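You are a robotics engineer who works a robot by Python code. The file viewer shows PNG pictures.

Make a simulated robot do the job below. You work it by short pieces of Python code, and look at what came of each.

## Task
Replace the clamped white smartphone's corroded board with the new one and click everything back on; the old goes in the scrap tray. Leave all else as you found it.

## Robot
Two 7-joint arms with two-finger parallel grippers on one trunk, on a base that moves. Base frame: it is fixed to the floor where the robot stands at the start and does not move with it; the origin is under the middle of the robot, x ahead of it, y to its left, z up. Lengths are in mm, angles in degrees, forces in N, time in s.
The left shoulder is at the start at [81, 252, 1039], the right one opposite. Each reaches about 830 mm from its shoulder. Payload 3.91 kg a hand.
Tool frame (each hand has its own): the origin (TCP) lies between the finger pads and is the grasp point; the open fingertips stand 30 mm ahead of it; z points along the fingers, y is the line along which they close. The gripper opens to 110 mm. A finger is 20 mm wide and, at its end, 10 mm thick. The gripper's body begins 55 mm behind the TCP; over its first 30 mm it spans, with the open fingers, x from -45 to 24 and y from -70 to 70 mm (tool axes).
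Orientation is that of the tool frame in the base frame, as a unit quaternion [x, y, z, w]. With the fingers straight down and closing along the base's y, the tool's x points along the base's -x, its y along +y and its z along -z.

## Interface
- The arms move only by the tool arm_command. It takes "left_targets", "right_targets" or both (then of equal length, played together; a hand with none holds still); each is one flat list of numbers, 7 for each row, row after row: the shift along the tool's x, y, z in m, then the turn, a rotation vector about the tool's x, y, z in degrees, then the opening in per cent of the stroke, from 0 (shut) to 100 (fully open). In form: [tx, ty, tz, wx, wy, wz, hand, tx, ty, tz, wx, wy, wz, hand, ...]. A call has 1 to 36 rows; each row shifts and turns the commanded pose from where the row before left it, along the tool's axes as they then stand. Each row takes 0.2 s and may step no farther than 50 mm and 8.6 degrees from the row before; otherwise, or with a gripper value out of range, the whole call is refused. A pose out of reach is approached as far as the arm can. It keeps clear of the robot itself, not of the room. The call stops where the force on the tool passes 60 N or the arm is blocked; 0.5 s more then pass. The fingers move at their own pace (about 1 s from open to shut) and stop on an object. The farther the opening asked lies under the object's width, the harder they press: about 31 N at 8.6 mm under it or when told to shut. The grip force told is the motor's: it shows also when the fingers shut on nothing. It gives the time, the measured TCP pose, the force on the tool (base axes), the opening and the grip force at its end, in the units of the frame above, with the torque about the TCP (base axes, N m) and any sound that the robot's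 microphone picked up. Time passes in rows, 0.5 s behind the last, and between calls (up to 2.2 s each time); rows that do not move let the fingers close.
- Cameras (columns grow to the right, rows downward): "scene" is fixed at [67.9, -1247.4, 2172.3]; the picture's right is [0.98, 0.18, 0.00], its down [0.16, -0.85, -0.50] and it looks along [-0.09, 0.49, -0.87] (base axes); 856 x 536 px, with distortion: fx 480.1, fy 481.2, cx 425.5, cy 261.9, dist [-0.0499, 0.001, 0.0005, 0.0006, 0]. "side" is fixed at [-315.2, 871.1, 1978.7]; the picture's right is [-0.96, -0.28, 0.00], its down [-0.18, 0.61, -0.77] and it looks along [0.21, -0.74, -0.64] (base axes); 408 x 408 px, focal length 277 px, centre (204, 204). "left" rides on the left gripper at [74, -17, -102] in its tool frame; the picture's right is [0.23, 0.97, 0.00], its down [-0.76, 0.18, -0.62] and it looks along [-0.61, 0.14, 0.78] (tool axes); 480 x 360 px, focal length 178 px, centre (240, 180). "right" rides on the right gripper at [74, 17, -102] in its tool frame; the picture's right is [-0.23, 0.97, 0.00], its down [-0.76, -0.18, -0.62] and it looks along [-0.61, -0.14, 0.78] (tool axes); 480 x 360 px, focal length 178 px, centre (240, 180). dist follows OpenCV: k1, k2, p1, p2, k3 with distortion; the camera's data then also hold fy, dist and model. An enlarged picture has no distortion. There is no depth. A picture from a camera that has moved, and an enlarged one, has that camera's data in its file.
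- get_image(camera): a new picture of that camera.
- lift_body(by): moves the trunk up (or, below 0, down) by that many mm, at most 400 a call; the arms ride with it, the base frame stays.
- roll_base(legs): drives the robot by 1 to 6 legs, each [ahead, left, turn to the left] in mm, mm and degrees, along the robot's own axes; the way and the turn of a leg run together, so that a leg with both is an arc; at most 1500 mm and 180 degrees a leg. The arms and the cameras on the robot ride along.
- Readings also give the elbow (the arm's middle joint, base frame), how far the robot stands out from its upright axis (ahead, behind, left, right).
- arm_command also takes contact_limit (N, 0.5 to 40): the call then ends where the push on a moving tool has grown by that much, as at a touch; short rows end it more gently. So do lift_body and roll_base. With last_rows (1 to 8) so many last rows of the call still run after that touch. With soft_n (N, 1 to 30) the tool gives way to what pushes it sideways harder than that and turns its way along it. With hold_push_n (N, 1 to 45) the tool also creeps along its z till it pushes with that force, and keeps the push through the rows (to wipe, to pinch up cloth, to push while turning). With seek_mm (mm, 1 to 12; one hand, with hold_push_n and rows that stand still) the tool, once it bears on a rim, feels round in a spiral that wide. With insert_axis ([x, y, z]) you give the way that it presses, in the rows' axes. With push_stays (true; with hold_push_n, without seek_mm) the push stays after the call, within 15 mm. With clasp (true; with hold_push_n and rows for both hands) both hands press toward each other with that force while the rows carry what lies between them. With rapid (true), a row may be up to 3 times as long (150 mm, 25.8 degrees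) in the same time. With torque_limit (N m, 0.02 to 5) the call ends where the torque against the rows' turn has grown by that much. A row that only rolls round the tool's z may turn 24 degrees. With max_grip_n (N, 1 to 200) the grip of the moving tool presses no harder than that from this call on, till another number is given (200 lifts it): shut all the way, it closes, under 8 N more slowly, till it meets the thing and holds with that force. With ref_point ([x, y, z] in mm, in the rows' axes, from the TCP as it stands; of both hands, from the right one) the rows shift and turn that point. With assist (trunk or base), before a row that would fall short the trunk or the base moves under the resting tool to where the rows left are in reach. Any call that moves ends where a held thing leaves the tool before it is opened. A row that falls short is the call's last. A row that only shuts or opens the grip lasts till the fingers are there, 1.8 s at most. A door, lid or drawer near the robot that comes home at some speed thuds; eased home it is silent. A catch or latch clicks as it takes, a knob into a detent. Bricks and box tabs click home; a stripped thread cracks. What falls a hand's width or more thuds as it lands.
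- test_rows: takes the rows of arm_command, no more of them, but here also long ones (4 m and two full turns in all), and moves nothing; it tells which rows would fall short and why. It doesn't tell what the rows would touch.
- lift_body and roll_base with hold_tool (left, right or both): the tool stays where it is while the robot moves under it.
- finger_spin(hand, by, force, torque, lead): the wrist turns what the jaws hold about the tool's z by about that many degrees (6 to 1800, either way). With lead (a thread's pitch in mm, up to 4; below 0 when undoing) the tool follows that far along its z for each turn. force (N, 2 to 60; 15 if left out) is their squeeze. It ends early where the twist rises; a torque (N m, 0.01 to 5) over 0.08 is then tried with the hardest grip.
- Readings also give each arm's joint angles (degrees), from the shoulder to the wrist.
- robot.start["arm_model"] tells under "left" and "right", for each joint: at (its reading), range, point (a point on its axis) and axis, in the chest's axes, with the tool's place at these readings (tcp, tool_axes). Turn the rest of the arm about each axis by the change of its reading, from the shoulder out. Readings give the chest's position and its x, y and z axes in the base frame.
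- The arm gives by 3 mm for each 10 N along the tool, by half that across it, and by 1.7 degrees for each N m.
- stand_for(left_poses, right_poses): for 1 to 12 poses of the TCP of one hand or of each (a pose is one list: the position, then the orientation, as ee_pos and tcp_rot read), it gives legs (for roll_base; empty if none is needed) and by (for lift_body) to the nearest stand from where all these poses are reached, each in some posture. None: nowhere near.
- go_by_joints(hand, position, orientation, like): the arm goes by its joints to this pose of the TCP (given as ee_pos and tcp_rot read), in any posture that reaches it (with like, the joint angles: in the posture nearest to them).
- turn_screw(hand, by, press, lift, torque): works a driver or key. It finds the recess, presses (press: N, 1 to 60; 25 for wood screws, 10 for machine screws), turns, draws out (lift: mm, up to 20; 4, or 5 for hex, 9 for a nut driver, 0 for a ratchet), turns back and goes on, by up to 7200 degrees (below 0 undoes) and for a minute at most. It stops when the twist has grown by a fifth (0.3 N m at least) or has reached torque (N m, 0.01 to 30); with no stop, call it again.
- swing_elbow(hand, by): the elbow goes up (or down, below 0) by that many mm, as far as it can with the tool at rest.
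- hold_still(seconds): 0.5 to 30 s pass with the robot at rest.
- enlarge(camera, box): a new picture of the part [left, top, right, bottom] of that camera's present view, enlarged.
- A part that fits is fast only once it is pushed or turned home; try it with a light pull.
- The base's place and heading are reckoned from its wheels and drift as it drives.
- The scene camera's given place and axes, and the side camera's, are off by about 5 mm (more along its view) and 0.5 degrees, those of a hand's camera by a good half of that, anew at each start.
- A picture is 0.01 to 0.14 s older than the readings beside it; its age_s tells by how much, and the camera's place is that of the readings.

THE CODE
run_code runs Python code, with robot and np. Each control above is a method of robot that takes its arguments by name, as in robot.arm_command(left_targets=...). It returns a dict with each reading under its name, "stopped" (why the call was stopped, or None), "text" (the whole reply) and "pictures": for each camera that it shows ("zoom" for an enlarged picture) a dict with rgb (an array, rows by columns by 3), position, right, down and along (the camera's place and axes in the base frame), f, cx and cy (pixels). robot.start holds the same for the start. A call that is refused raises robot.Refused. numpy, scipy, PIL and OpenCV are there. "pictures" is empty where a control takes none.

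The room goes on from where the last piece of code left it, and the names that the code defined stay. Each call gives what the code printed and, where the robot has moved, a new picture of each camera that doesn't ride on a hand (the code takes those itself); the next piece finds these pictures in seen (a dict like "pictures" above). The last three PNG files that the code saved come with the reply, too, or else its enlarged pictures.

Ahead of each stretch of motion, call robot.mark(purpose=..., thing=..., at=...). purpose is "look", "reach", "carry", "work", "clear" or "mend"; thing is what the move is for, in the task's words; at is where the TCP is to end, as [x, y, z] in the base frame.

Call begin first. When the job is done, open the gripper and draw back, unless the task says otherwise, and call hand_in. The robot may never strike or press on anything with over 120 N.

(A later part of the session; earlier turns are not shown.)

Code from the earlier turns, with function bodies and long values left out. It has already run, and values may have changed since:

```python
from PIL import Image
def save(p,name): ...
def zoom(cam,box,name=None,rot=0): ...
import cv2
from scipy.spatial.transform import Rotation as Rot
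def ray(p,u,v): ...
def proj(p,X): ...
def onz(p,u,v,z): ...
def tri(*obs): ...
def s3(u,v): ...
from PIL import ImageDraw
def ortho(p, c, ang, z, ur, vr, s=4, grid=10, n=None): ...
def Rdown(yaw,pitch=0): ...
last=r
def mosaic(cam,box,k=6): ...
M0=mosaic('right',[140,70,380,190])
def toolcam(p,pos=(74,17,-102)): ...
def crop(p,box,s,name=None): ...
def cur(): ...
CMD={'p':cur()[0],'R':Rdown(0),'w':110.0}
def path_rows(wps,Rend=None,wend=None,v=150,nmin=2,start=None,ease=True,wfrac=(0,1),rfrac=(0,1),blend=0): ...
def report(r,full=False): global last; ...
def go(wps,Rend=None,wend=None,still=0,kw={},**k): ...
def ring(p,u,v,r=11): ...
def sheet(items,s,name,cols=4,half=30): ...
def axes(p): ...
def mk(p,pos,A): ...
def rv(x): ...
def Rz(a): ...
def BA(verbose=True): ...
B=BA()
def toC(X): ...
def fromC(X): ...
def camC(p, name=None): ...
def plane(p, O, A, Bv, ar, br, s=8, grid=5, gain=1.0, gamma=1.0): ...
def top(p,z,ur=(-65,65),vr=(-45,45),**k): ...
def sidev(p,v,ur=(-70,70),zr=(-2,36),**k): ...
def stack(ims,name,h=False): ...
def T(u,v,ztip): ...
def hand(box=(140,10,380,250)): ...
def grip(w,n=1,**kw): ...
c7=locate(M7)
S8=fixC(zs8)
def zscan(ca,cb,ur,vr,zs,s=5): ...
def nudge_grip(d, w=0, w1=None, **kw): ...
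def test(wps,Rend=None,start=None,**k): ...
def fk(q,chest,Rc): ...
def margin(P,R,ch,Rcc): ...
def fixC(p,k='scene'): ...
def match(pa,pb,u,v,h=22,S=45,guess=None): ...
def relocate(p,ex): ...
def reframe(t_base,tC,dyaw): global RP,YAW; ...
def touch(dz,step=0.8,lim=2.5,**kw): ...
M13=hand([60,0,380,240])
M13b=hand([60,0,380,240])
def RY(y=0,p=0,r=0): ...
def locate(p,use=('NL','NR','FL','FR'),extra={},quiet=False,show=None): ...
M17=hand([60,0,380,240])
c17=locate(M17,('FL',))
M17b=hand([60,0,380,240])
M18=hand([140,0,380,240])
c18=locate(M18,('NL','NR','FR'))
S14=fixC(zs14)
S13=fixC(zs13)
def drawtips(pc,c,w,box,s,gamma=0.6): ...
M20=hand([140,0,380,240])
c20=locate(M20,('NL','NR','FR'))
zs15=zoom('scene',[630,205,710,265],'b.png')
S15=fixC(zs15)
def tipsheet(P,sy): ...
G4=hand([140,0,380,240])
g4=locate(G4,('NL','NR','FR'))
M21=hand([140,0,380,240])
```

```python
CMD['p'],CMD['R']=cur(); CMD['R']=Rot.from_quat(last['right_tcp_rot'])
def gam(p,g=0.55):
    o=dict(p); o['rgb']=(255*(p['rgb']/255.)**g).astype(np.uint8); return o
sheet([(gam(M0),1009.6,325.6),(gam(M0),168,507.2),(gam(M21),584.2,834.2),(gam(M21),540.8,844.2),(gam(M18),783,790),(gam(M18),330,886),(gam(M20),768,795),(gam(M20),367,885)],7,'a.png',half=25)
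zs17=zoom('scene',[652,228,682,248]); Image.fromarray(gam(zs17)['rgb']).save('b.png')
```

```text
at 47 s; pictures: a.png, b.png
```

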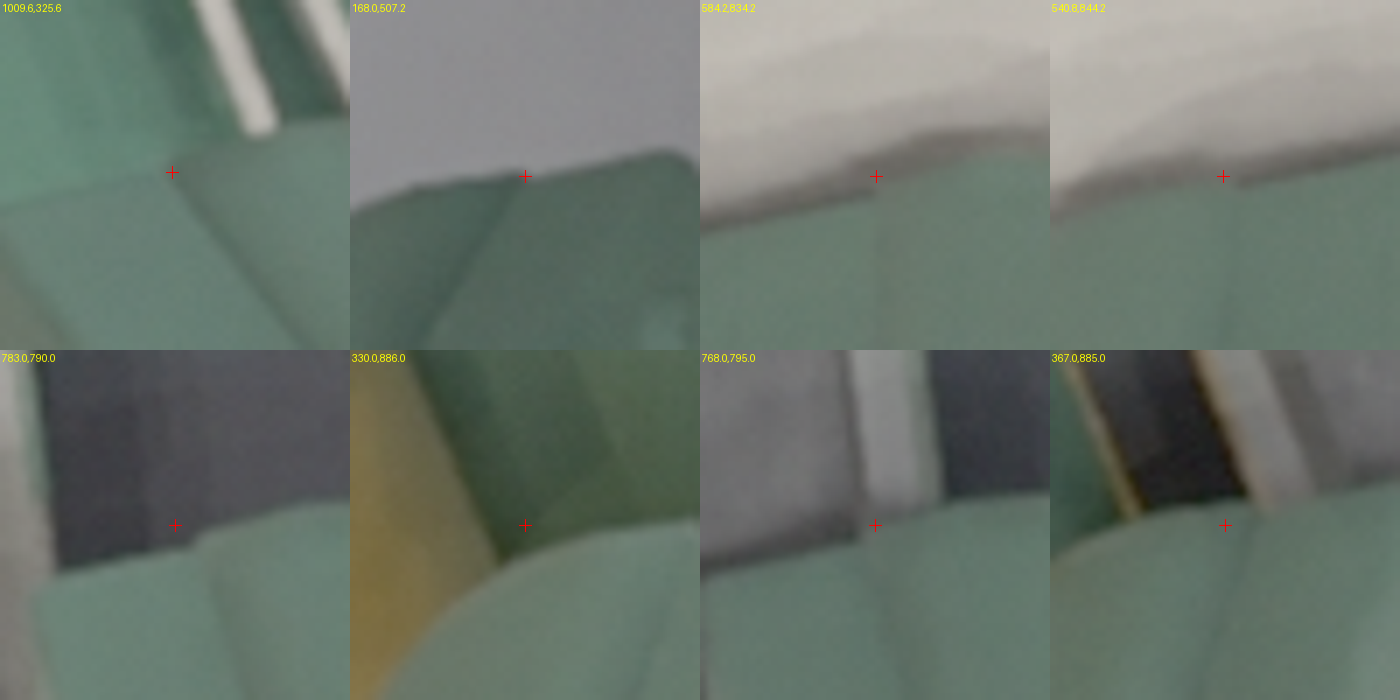

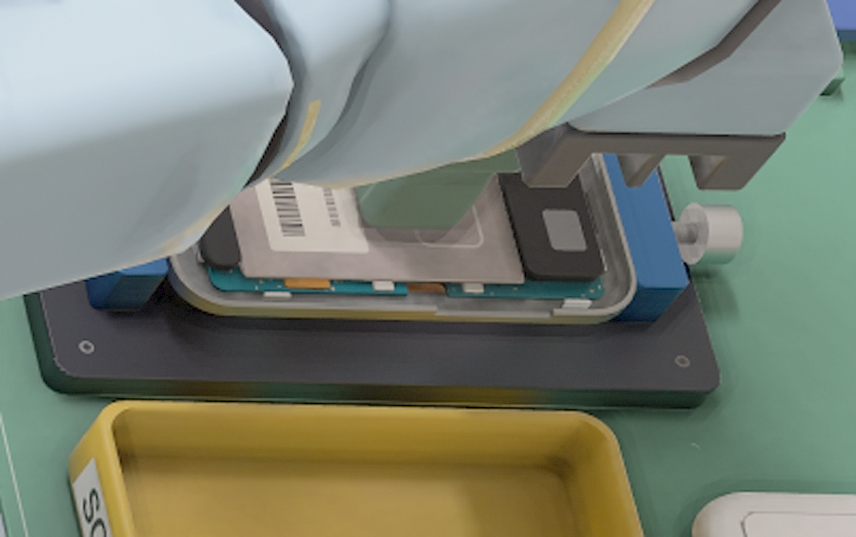

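```python
obs=[(M0,(1009.6,325.8),(168.0,507.6)),(M21,(584.3,837.2),(542.5,846.2)),(M20,(766,797.3),(371,883.5))]
rows=[]
for P,a,b in obs:
    ct=mk(P,B['hp'],B['hR']); A=onz(ct,*a,30); Bb=onz(ct,*b,30); print(P['w'],A,Bb,A[1]-Bb[1],(A+Bb)/2); rows.append((P['w'],A[1]-Bb[1]))
k,d=np.polyfit(*np.array(rows).T,1); print(k,d,'depth',133.69/k-133.69)
# far finger's tip edge in the scene pictures, for the same offset
for dz in (1.5,2.5,3.5):
    kk=1+dz/133.69; 
    for S,c,w in ((S8,c7,67.0),):
        P=np.array([B['hp']+kk*(np.array([x,w/2+0.24,30])-B['hp']) for x in(9.8,-9.8)]); P[:,1]=B['hp'][1]*(1-kk)+w/2+0.9
        print(dz,(proj(S,c['tC']+P@c['RC'].T)-(330,100))*9)
```

```text
110.0 [ 9.87 58.71 30.  ] [  9.61 -58.74  30.  ] 117.44505803528699 [ 9.74 -0.02 30.  ]
0.1 [ 9.81  2.75 30.  ] [ 9.8 -3.1 30. ] 5.8515306874034 [ 9.81 -0.17 30.  ]
47.4 [ 9.95 27.45 30.  ] [  9.71 -27.85  30.  ] 55.29325604586668 [ 9.83 -0.2  30.  ]
1.0142242084058866 6.283177314876671 depth -1.874964535476721
1.5 [[191.45 286.12]
 [671.66 295.59]]
2.5 [[193.57 303.05]
 [677.09 312.59]]
3.5 [[195.68 319.96]
 [682.52 329.56]]
at 47 s; pictures: none, as the robot has not moved
```

```python
for (u,v) in [(890,785),(1155,725),(1140,1050)]: print('battery moved on release',match(M17,M17b,u,v,h=20,S=20)[0]-(u,v))
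for (u,v) in [(809,708),(1177,621),(1200,1127)]: print('frame moved on release',match(M13,M13b,u,v,h=20,S=20)[0]-(u,v))
robot.mark(purpose='mend',thing='shield plate: feel its top after the slip',at=(CMD['p']+[0,0,-4]).tolist())
r=go([CMD['p']+[0,0,-4.6]],v=10,still=2); print([l for l in r['text'].split('\n') if 'right_mean' in l])
M22=hand([140,0,380,240]); c22=locate(M22,('NL','NR','FL'))
crop(M22,(100,380,1000,1280),1.0,'a.png')
```

```text
battery moved on release [0.52 0.26]
battery moved on release [ 0.34 -0.77]
battery moved on release [ 0.15 -1.39]
frame moved on release [-9.05 -1.52]
frame moved on release [-8.73 -1.87]
frame moved on release [-6.29 -0.48]
t 48.2 p [ 691.1 -228.2  859.9] cmd [ 691.2 -228.7  858.4] ypr [ 8.95  0.26 -0.32] F [-0.2, -1.0, 4.9] T [-0.03, 0.0, 0.03] w 0.1 g 24.1 stop None ["right joints allow a turn about the tool's z of: [130.0, -200.0]"]
['right_mean force: [-0.7, -0.96, 4.97]']
tip [-0.39 -1.03 21.33] ypr [-0.03  0.18 -0.3 ] corr [ 0.08  0.24 -1.09  0.04 -0.07 -0.01] cost 1.8 ['NL', 'NR', 'FL'] | tip-cmd [0.2  0.74 0.41]
at 48 s; pictures: scene, side, a.png
```

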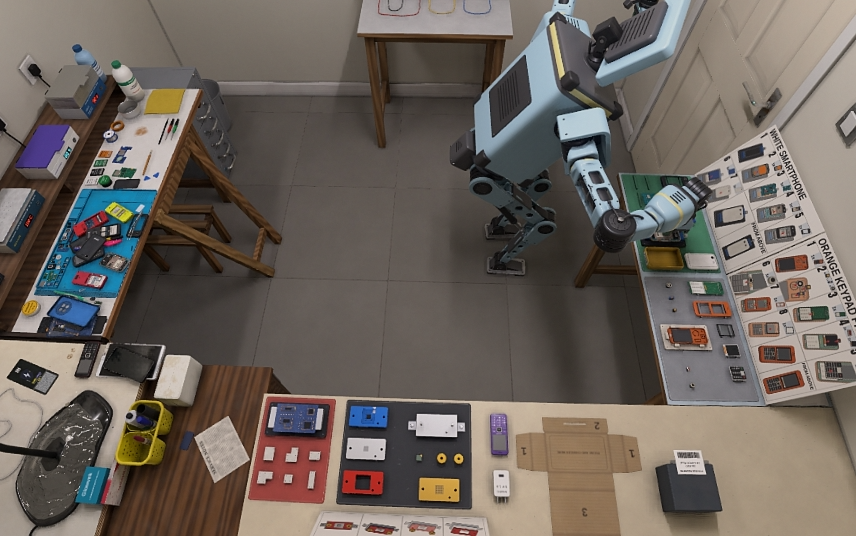

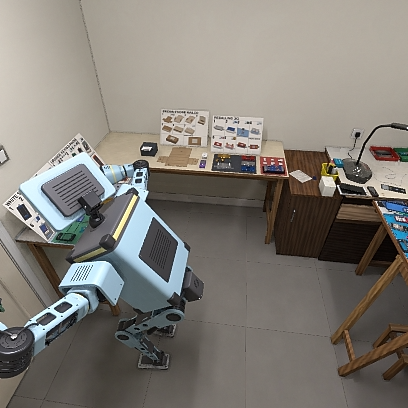

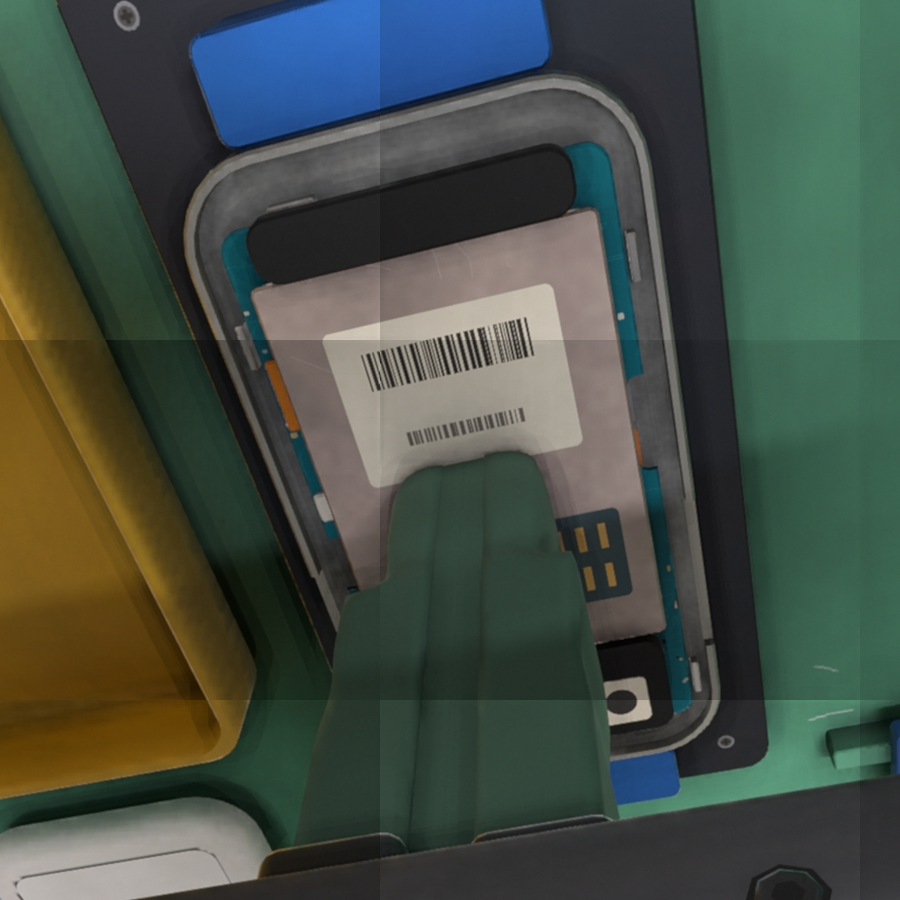

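```python
TIPOFF=np.array([1.2,-0.3,-2.15])
def og(c,z,u,v,h,s=8):
    I=np.asarray(top(c,z,(u-h,u+h),(v-h,v+h),s=s,grid=0),np.float32).mean(2); I=np.log(I+12)
    return cv2.GaussianBlur(I,(0,0),1.0)-cv2.GaussianBlur(I,(0,0),12)
def marks(c,LM,S=3,s=8,thr=0.7):
    out={}
    for n,(ref,u,v,z,h) in LM.items():
        uv=proj(c,np.array([u,v,z])); H,W=c['rgb'].shape[:2]
        if not(15<uv[0]<W-15 and 15<uv[1]<H-15): continue
        A=og(ref,z,u,v,h+S,s)[S*s:-S*s,S*s:-S*s]; Bq=og(c,z,u,v,h+S,s)
        m=cv2.matchTemplate(Bq,A,cv2.TM_CCOEFF_NORMED); y,x=np.unravel_index(m.argmax(),m.shape)
        if m.max()<thr or min(y,x)<1 or max(y,x)>m.shape[0]-2: continue
        sub=lambda a,b,c:0.5*(a-c)/(a-2*b+c)
        du=(x+sub(*m[y,x-1:x+2]))/s-S; dv=-((y+sub(*m[y-1:y+2,x]))/s-S)
        out[n]=(np.array([u,v,z],float),proj(c,np.array([u+du,v+dv,z])),0.6)
    return out
def locate2(p,LM,use=(),quiet=False):
    c=locate(p,use,quiet=True)
    for it in range(2):
        ex=marks(c,LM,S=3 if it==0 else 1); c=locate(p,use,extra=ex,quiet=quiet or it==0)
    return c
zz=np.arange(10,24,0.05)
print('foot',zscan(c18,S14,(-47,-40),(-22,-14),zz,s=10),'head corner',zscan(c18,S14,(37,43.5),(-22,-16),zz,s=10),'spk',zscan(c18,S14,(30,42),(-16,-2),zz,s=10))
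print('jaw near',zscan(c18,S13,(-68,-60),(-23,-15),zz,s=10),zscan(c18,S13,(-68,-60),(15,23),zz,s=10),'jaw far',zscan(c18,S13,(56,64),(-23,-15),zz,s=10))
print('clips',zscan(c18,S13,(-35,-26),(-27,-24.7),zz,s=10),zscan(c18,c17,(32,42),(24.8,27.4),zz,s=10))
LMS={'lab1':(c18,-30,15,19.1,3),'lab2':(c18,-30,-15,19.1,3),'lab3':(c18,-8,15,19.1,3),'lab4':(c18,-8,-15,19.1,3),'sim':(c18,10,12,19.1,5),'ring':(c18,5,-11,19.1,4),'ring2':(c18,17,-1,19.1,4),'cam':(c18,36,13,21.1,4)}
c=locate2(M22,LMS); c=locate2(M20,LMS)
```

```text
foot (17.4, 0.69) head corner (17.5, 0.67) spk (20.85, 0.99)
jaw near (14.75, 0.9) (15.05, 0.6) jaw far (15.5, 0.84)
clips (16.45, 0.78) (16.5, 0.66)
tip [-0.41 -1.08 21.39] ypr [-0.05  0.26 -0.33] corr [ 0.1   0.2  -1.03 -0.    0.01 -0.04] cost 4.2 ['lab1', 'lab2', 'lab3', 'lab4', 'sim', 'cam'] | tip-cmd [0.17 0.69 0.47]
tip [-1.31 -0.13 20.28] ypr [ 0.07  0.25 -0.19] corr [-0.83  0.63  0.46  0.02  0.01 -0.03] cost 2.2 ['lab1', 'lab2', 'lab3', 'lab4', 'sim', 'ring', 'ring2', 'cam'] | tip-cmd [-0.73  1.64 -0.64]
at 48 s; pictures: none, as the robot has not moved
```

```python
OFF=np.array([0,-0.5,1.2])
robot.mark(purpose='mend',thing='shield plate: grip again by its camera block',at=T(35.6,0.3,20.4).tolist())
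r=go([T(4,0,32),T(35.6,0.3,32),T(35.6,0.3,21.6)],RY(0,0.05,-0.05),wend=47,v=50,blend=8,wfrac=(0.08,0.5))
M23=hand([140,0,380,240]); c23=locate2(M23,LMS)
crop(M23,(100,100,1000,1280),1.0,'a.png')
```

```text
t 50.2 p [ 726.  -221.8  858.6] cmd [ 726.45 -221.71  860.28] ypr [ 9.06 -0.12  0.11] F [-0.7, 0.2, -0.6] T [-0.03, 0.02, 0.01] w 47.1 g 0.3 stop None ["right joints allow a turn about the tool's z of: [140.0, -200.0]"]
tip [36.03  0.46 20.87] ypr [ 0.01 -0.11  0.1 ] corr [ 0.81  0.76 -0.25 -0.01  0.02 -0.09] cost 2.4 ['lab1', 'lab2', 'lab3', 'lab4', 'sim', 'ring', 'ring2', 'cam'] | tip-cmd [ 0.54  0.68 -1.93]
at 50 s; pictures: scene, side, a.png
```

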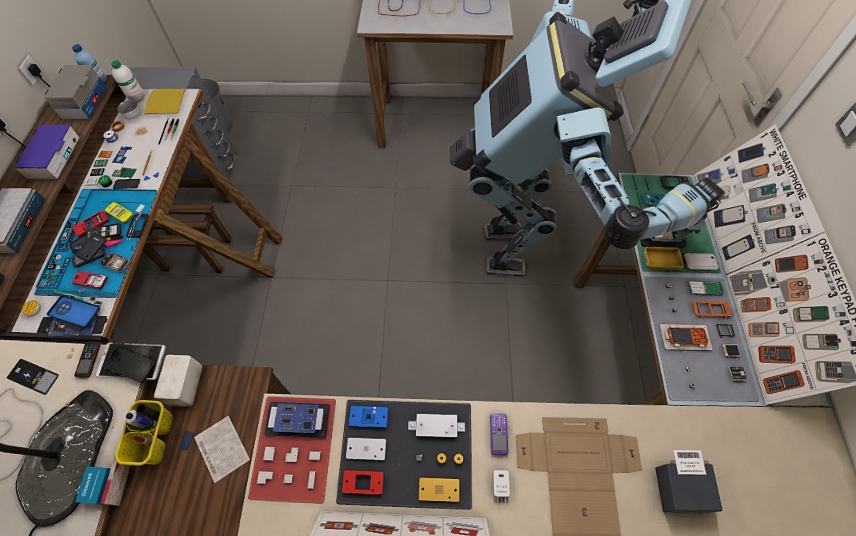

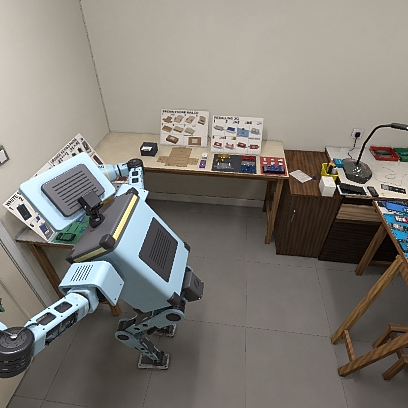

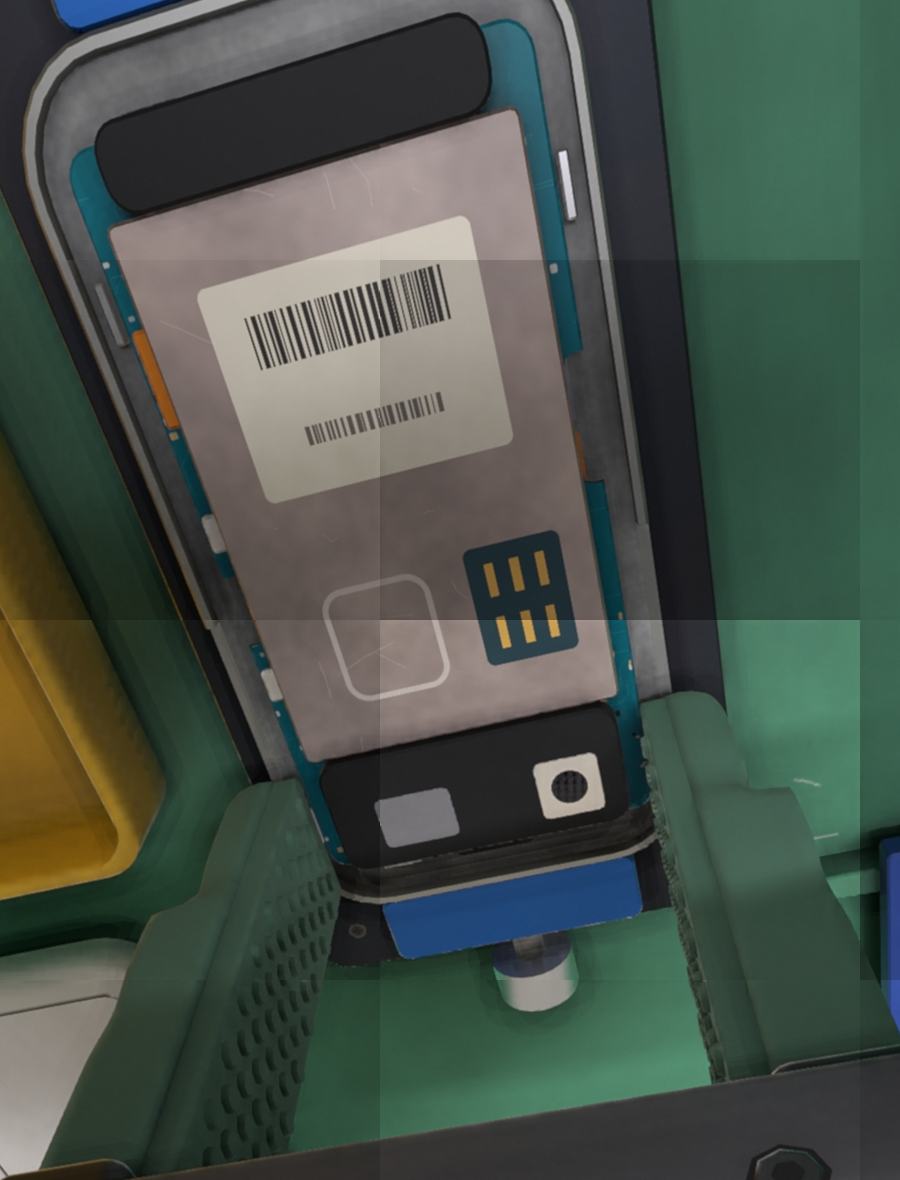

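```python
nudge_grip([-0.2,0,-1.3],0)
G5=hand([140,0,380,240]); g5=locate2(G5,LMS)
crop(G5,(100,100,1000,1280),0.9,'a.png')
```

```text
t 51.3 p [ 726.  -221.9  858.3] cmd [ 726.25 -221.74  858.98] ypr [ 8.95 -0.12  0.11] F [0.4, -0.1, 2.9] T [-0.04, 0.07, -0.01] w 40.9 g 31.2 stop None ["right joints allow a turn about the tool's z of: [140.0, -200.0]"]
tip [36.07  0.28 20.54] ypr [-0.07 -0.11  0.1 ] corr [ 0.86  0.68 -0.27 -0.01  0.01 -0.06] cost 1.8 ['lab1', 'lab2', 'lab3', 'lab4', 'sim', 'ring', 'ring2', 'cam'] | tip-cmd [ 0.77  0.5  -0.96]
at 51 s; pictures: scene, side, a.png
```

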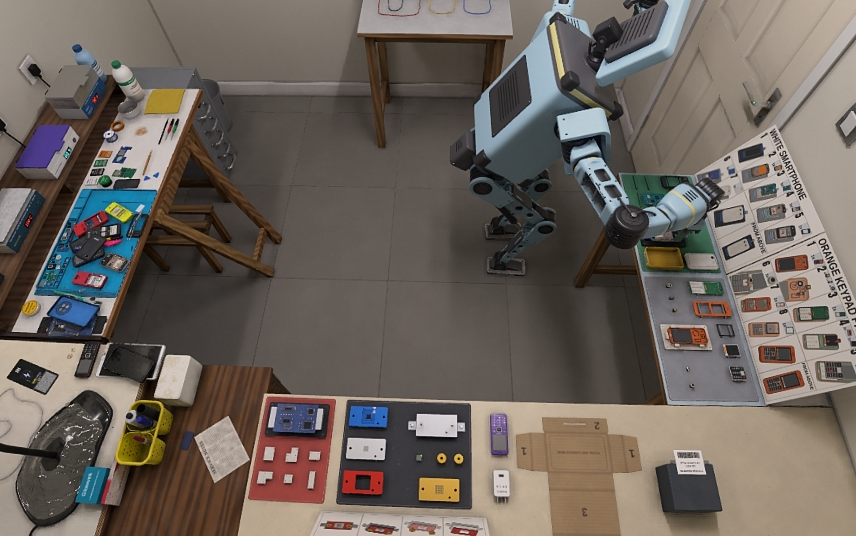

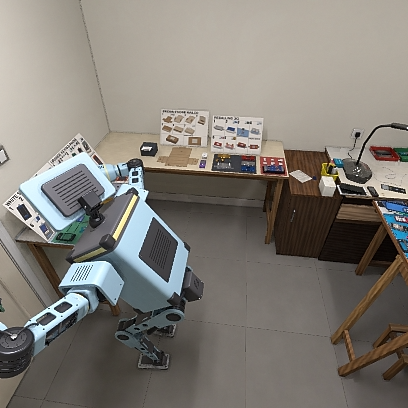

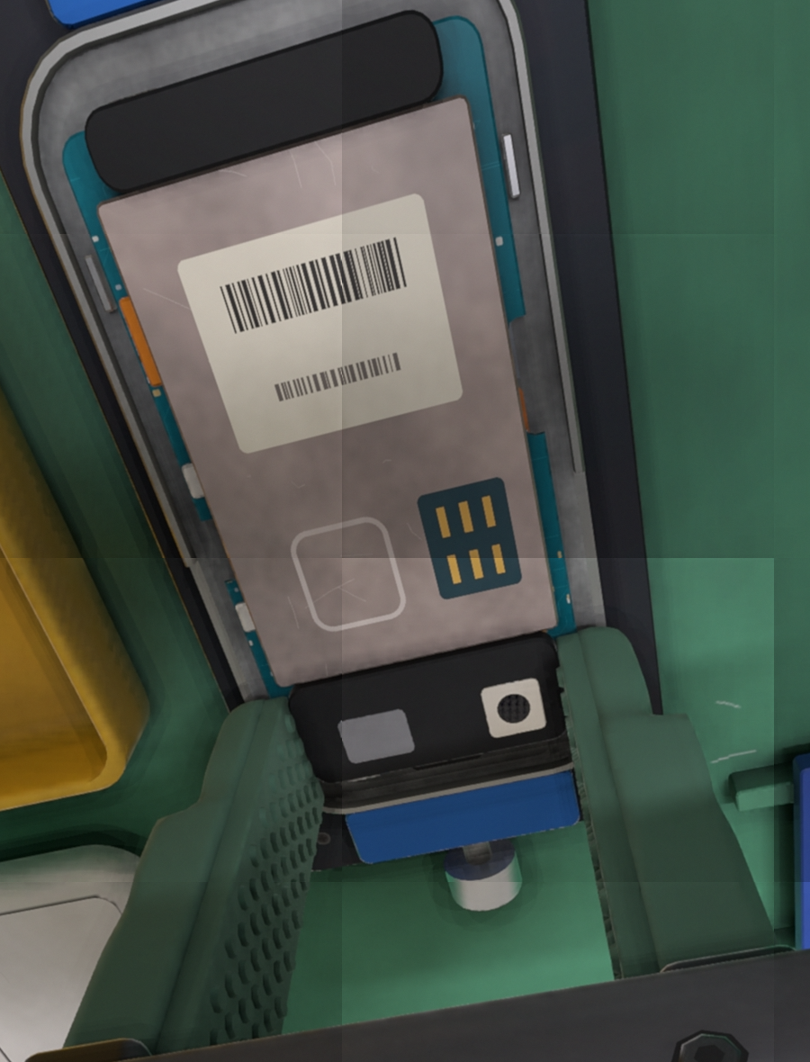

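```python
SH={'tip':g5['tip'].copy(),'ypr':g5['ypr'].copy()}
robot.mark(purpose='work',thing='shield plate: pull off',at=(CMD['p']+[0,0,13]).tolist())
r=go([CMD['p']+[0,0,13]],v=14,kw={'contact_limit':22})
M24=hand([140,0,380,240])
crop(M24,(0,0,1100,1280),1.0,'a.png')
zs18=zoom('scene',[630,205,710,265],'b.png')
for (u,v) in [(305,392),(565,318),(375,598),(625,698),(670,887)]: print(match(G5,M24,u,v,h=20,S=30)[0]-(u,v))
```

```text
t 53.3 p [ 726.1 -219.   871.4] cmd [ 726.25 -221.74  871.98] ypr [ 8.95 -0.24  0.1 ] F [-0.1, 0.1, -0.4] T [-0.02, -0.01, -0.02] w 40.9 g 30.6 stop None ["right joints allow a turn about the tool's z of: [140.0, -200.0]", 'heard: pop']
[-0.06  0.03]
[0.   0.07]
[-0.07  0.07]
[-0.    0.07]
[ 0.01 -0.05]
at 53 s; pictures: scene, side, a.png, b.png
```

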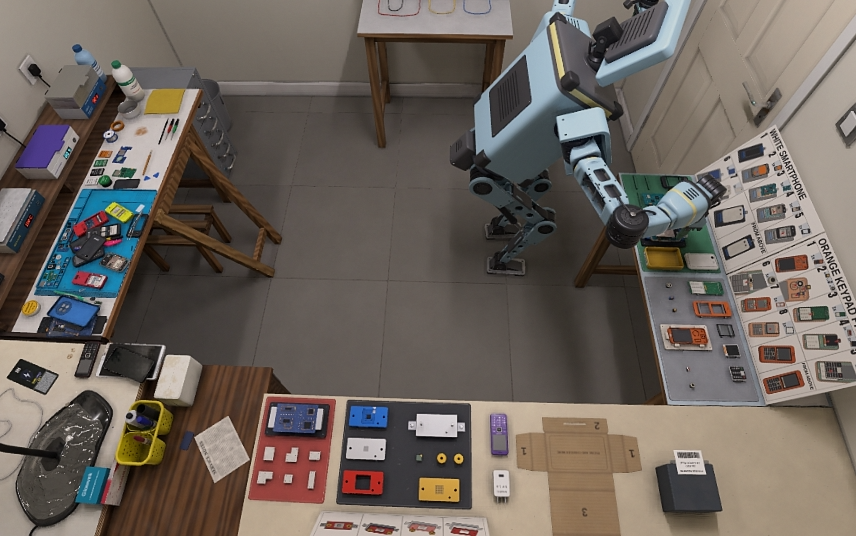

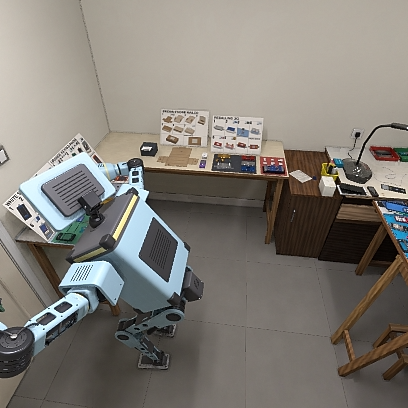

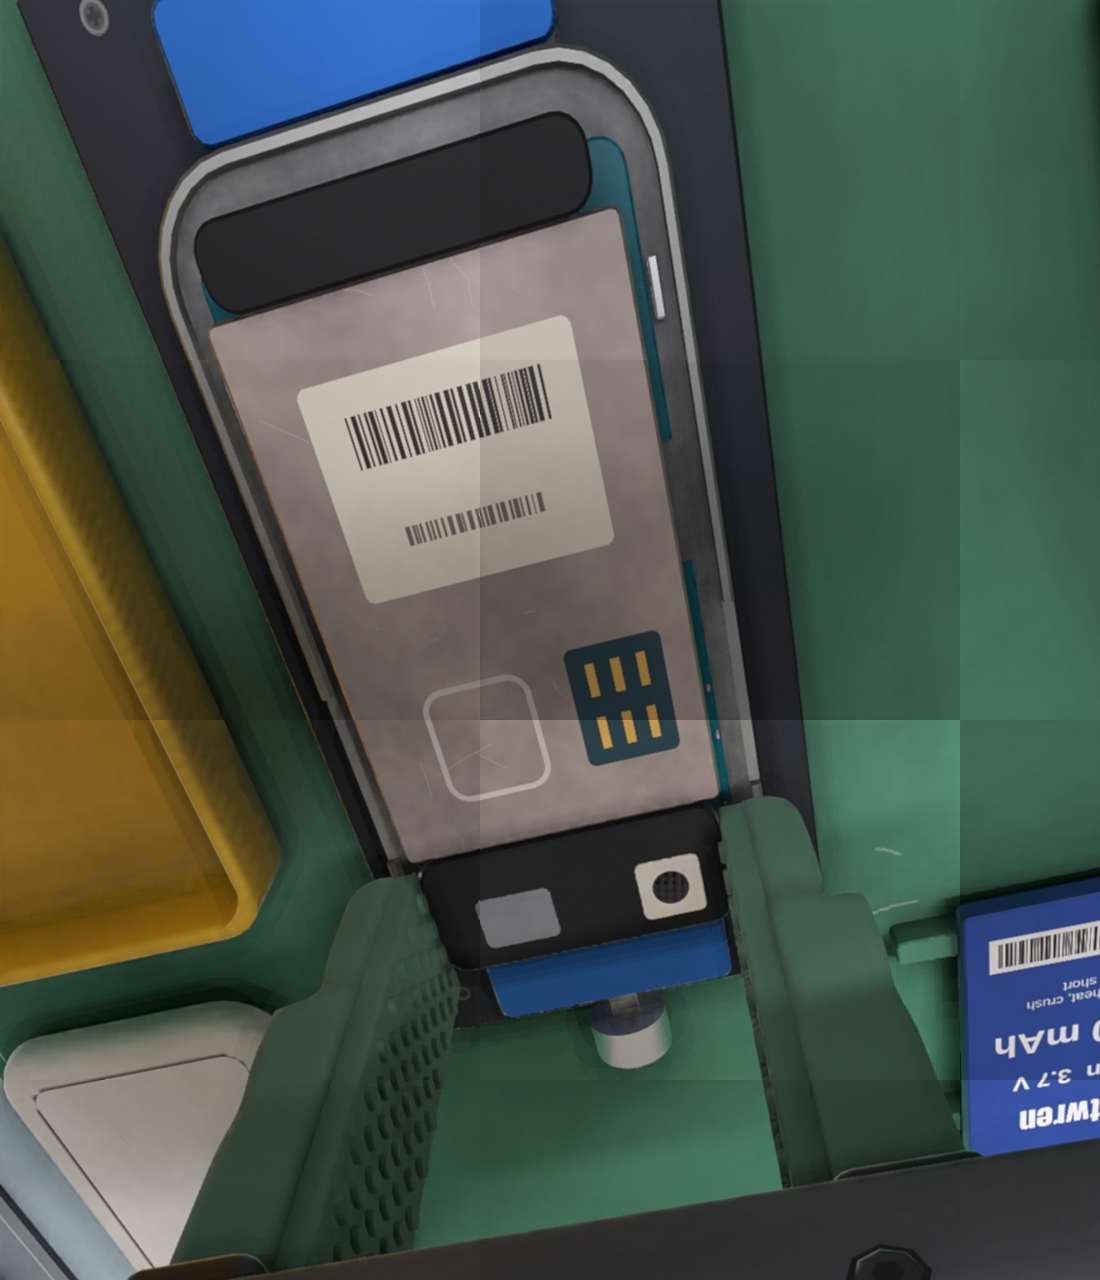

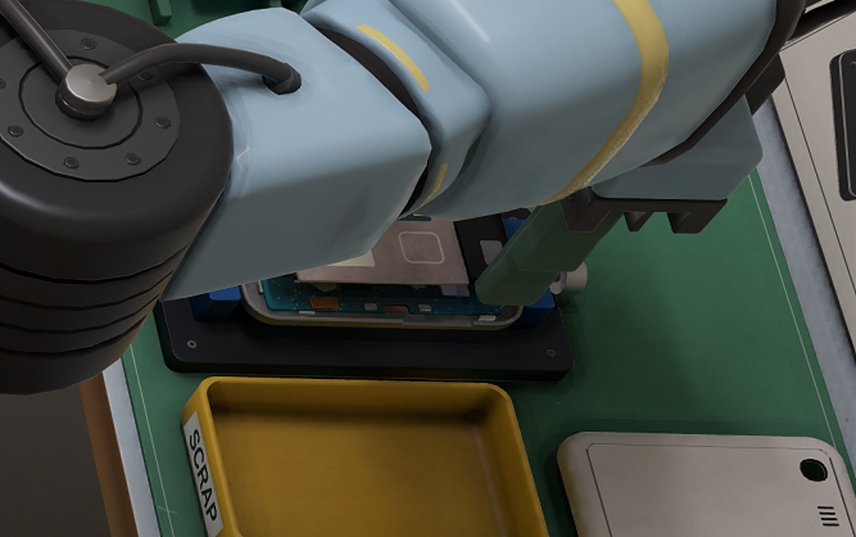

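```python
sc0=robot.start['pictures']['scene']; sd0=robot.start['pictures']['side']
K=np.array([[sc0['f'],0,sc0['cx']],[0,sc0['fy'],sc0['cy']],[0,0,1]])
n=cv2.undistortPoints(np.array([[[773.,126.]]]),K,sc0['dist'])[0,0]
Xg,err=tri((fixC(sc0),sc0['cx']+n[0]*sc0['f'],sc0['cy']+n[1]*sc0['f']),(fixC(sd0,'side'),2.5,203.7)); print(Xg,err)
SB=(137.5,157.5)
wps=[T(38,8,46),T(SB[0]-3,SB[1]-5,36),T(*SB,5.0)]
rows,_,_,_=path_rows(wps,v=160,blend=25); tr=robot.test_rows(right_targets=rows)['text']; print(tr)
lean=(Xg[0]-178)/(Xg[2]+8); print('lean',lean,'board u at 85 above tips',178+lean*93)
if lean>0.3 and tr.startswith('every'):
    robot.mark(purpose='carry',thing='shield plate',at=T(*SB,1).tolist())
    r=go(wps,v=160,blend=25)
    r=touch(9,1.0,2.0)
    M25=hand([60,0,380,240]); c25=camC(M25); print(c25['tC']-[0,0,30])
    top(c25,-1.5,(30,170),(110,205),s=8).save('b.png')
    for (u,v) in [(305,392),(565,318),(670,887)]: print(match(G5,M25,u,v,h=20,S=30,guess=(u+480,v))[0]-(u+480,v))
    zs19=zoom('scene',[630,205,710,265],'a.png')
```

```text
[330.93 279.2  256.72] [5.17, 5.17]
every row is in reach
lean 0.5776975864264469 board u at 85 above tips 231.72587553765956
t 55.8 p [803.2 -50.9 841.7] cmd [802.61 -50.55 843.68] ypr [ 8.95 -0.24  0.1 ] F [-0.7, 0.2, 0.7] T [-0.03, 0.02, 0.01] w 40.9 g 30.7 stop None ["right joints allow a turn about the tool's z of: [120.0, -220.0]"]
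t 57.4 p [803.1 -49.4 839.1] cmd [802.61 -50.56 839.1 ] ypr [ 8.95 -0.24  0.1 ] F [-0.5, -0.5, 0.6] T [-0.01, 0.0, -0.01] w 40.9 g 31.4 stop stopped in row 5 (right hand): the force on the tool changed by as much as was asked; the commanded pose now lies on the row's line, as far along as the tool got ["right joints allow a turn about the tool's z of: [120.0, -220.0]", "stopped in row 5 (right hand): the force on the tool changed by as much as was asked; the commanded pose now lies on the row's line, as far along as the tool got"]
[138.08 158.07   1.62]
[-0.13  0.09]
[-0.03  0.05]
[ 0.06 -0.07]
at 57 s; pictures: scene, side, b.png, a.png
```

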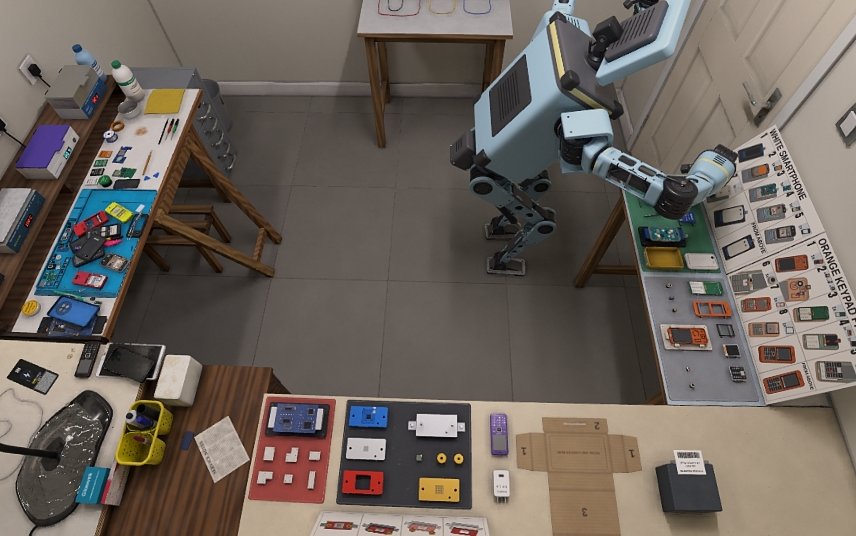

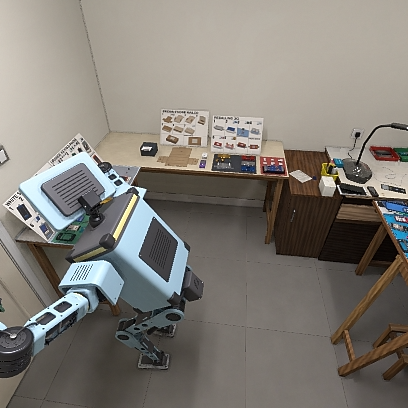

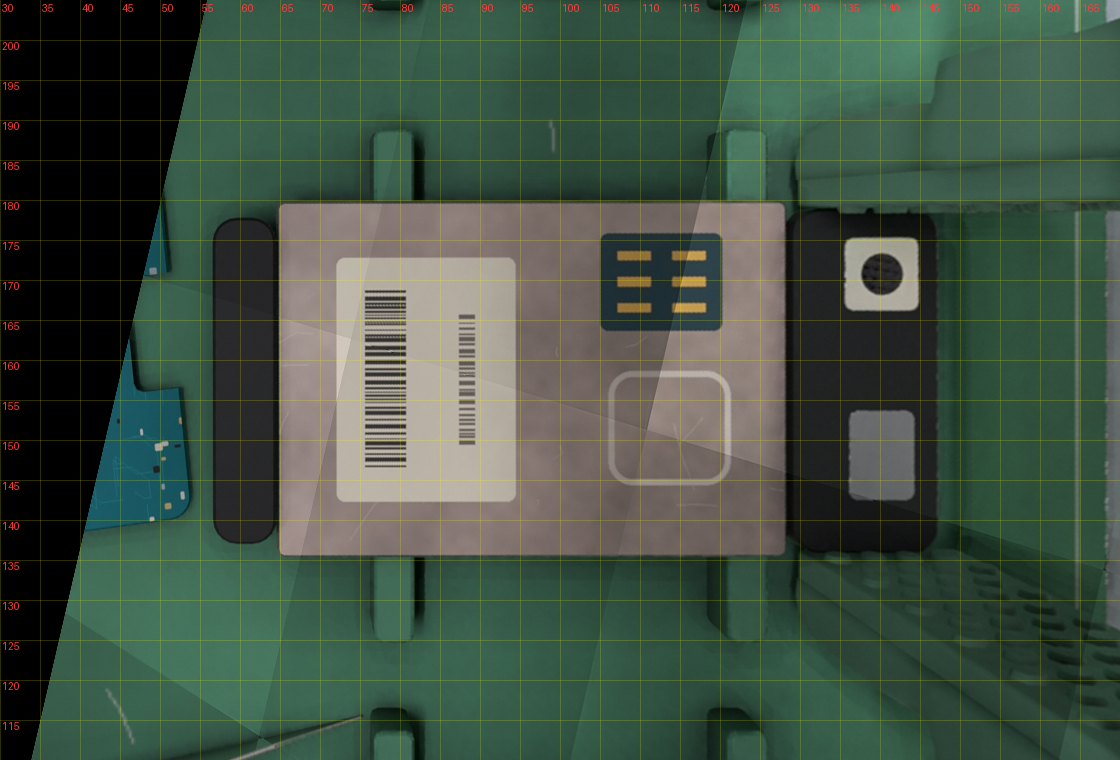

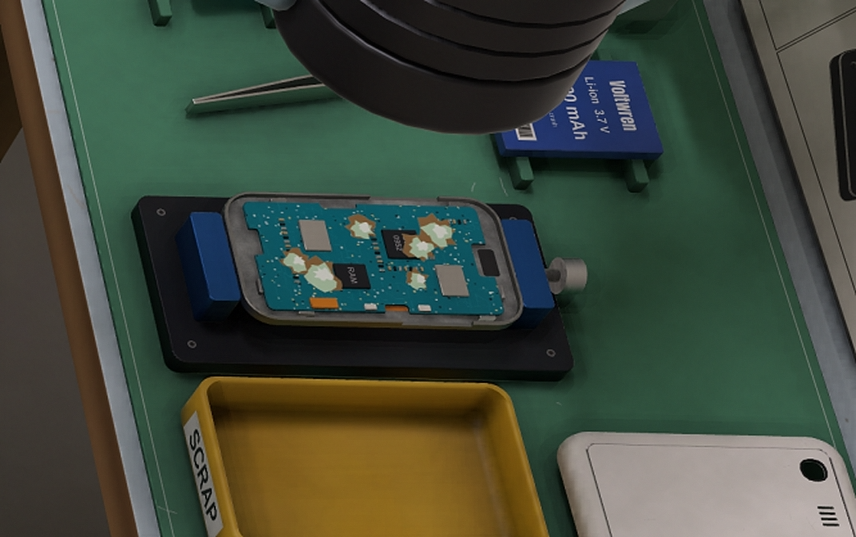

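```python
SH.update(place=CMD['p'].copy())
robot.mark(purpose='clear',thing='shield plate',at=T(*SB,25).tolist())
grip(50)
M25b=hand([60,0,380,240])
for (u,v) in [(785,392),(1045,318),(1150,887)]: print(match(M25,M25b,u,v,h=20,S=30)[0]-(u,v))
robot.mark(purpose='reach',thing='corroded board',at=T(16.6,0.3,17.5).tolist())
r=go([T(*SB,38),T(16.6,0.3,40)],wend=58,v=170,blend=25,wfrac=(0.3,1))
M26=hand([140,0,380,240]); c26=locate(M26,('NL','NR','FR'))
crop(M26,(100,100,1000,1180),1.3,'a.png')
top(c26,16.6,s=11,ur=(-60,60),vr=(-36,36),gamma=0.7).save('b.png')
```

```text
t 58.0 p [803.1 -49.4 839.1] cmd [802.61 -50.56 839.1 ] ypr [ 8.95 -0.24  0.1 ] F [-0.2, -1.0, 0.4] T [0.01, 0.03, -0.02] w 50.2 g 0.2 stop None ["right joints allow a turn about the tool's z of: [120.0, -220.0]"]
[0.53 0.12]
[0.43 0.11]
[0.26 0.16]
t 60.7 p [ 707.4 -225.   879.1] cmd [ 707.68 -224.67  878.68] ypr [ 8.95 -0.14  0.33] F [0.1, 0.3, -0.3] T [-0.02, 0.0, 0.02] w 58.2 g 0.1 stop None ["right joints allow a turn about the tool's z of: [130.0, -200.0]"]
tip [16.01  0.56 41.51] ypr [ 0.02 -0.06  0.36] corr [-0.35  0.8  -0.11  0.01  0.08  0.04] cost 1.4 ['NL', 'NR', 'FR'] | tip-cmd [-0.49  0.78  0.31]
at 61 s; pictures: scene, side, a.png, b.png
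```

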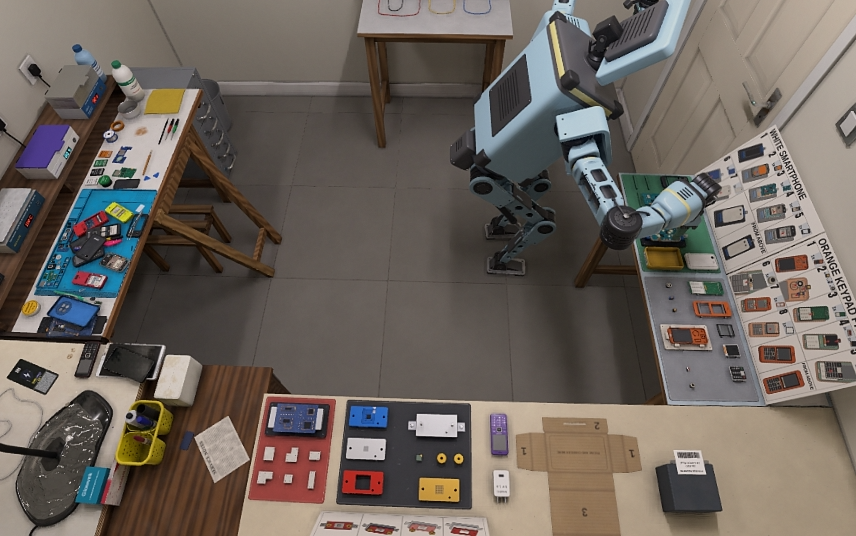

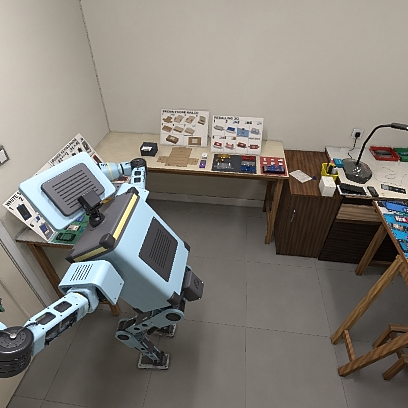

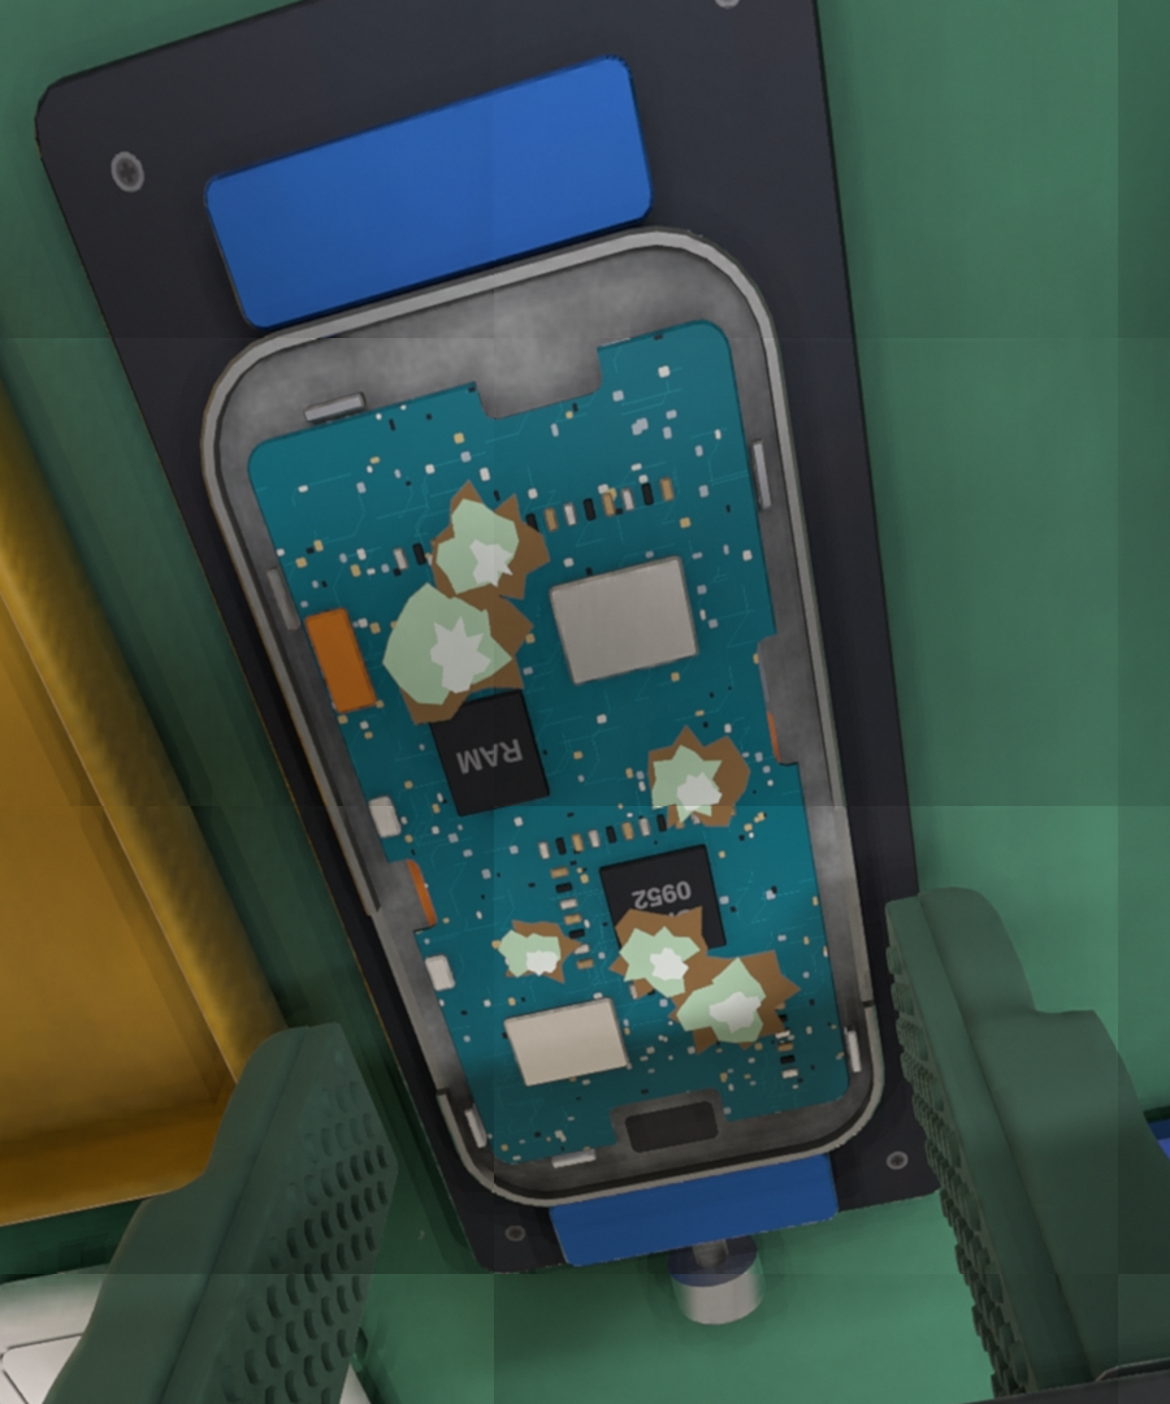

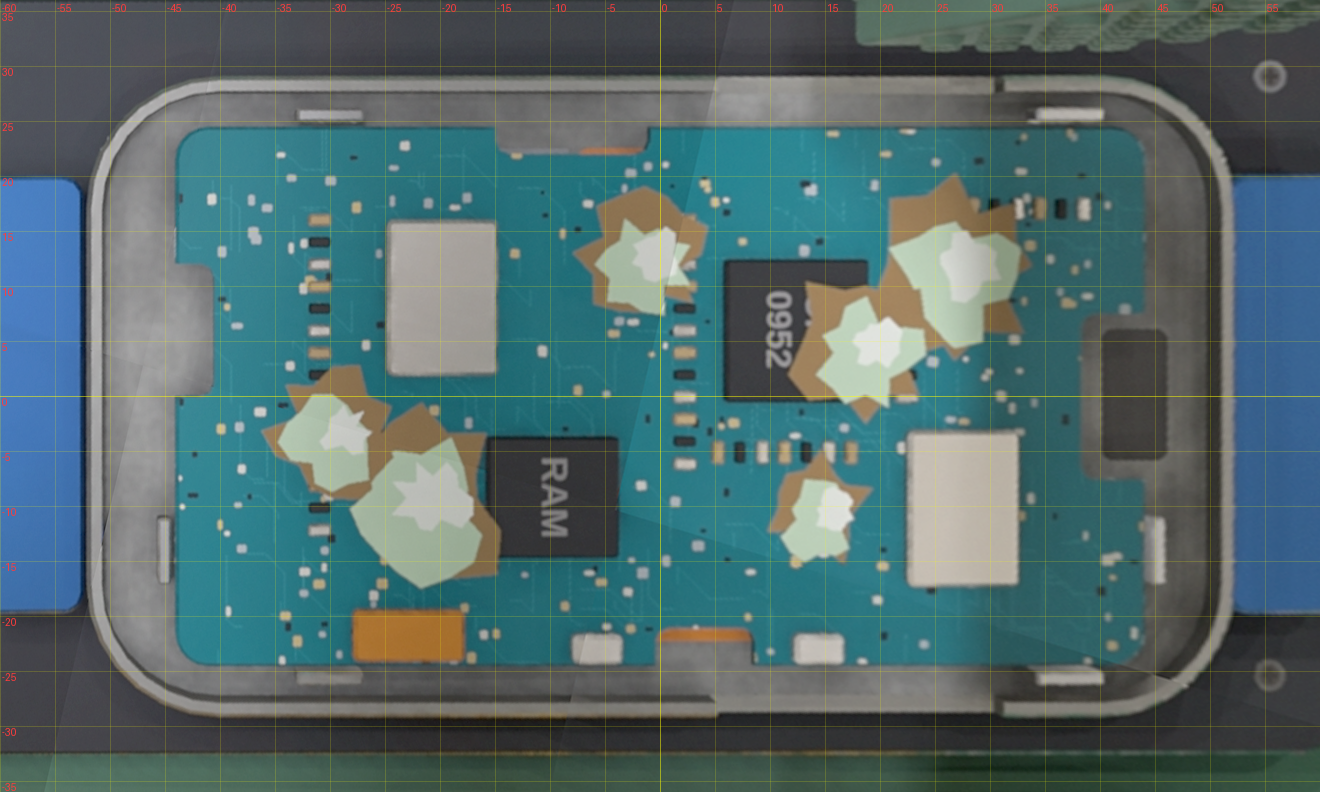

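```python
c26=locate(M26)
OFF=np.array([0.5,-0.5,0.0])
r=go([T(16.8,0.3,18.2)],RY(0,0.05,-0.25),wend=55,v=50)
M27=hand([140,0,380,240]); c27=locate(M27,('NL','NR','FR'))
crop(M27,(100,100,1000,1180),1.0,'a.png')
```

```text
tip [16.01  0.56 41.52] ypr [ 0.02 -0.07  0.37] corr [-0.35  0.79 -0.1   0.02  0.08  0.04] cost 1.5 ['NL', 'NR', 'FL', 'FR'] | tip-cmd [-0.49  0.78  0.32]
t 61.9 p [ 707.2 -224.5  857.2] cmd [ 708.38 -224.64  855.68] ypr [ 8.95  0.02 -0.23] F [-0.2, -0.7, -0.3] T [-0.02, 0.02, 0.01] w 55.3 g 0.1 stop None ["right joints allow a turn about the tool's z of: [130.0, -200.0]"]
tip [17.06 -0.14 18.82] ypr [ 0.01 -0.   -0.22] corr [ 0.99  0.08 -0.9   0.01 -0.02  0.02] cost 1.3 ['NL', 'NR'] | tip-cmd [-0.13  0.26  0.62]
at 62 s; pictures: scene, side, a.png
```

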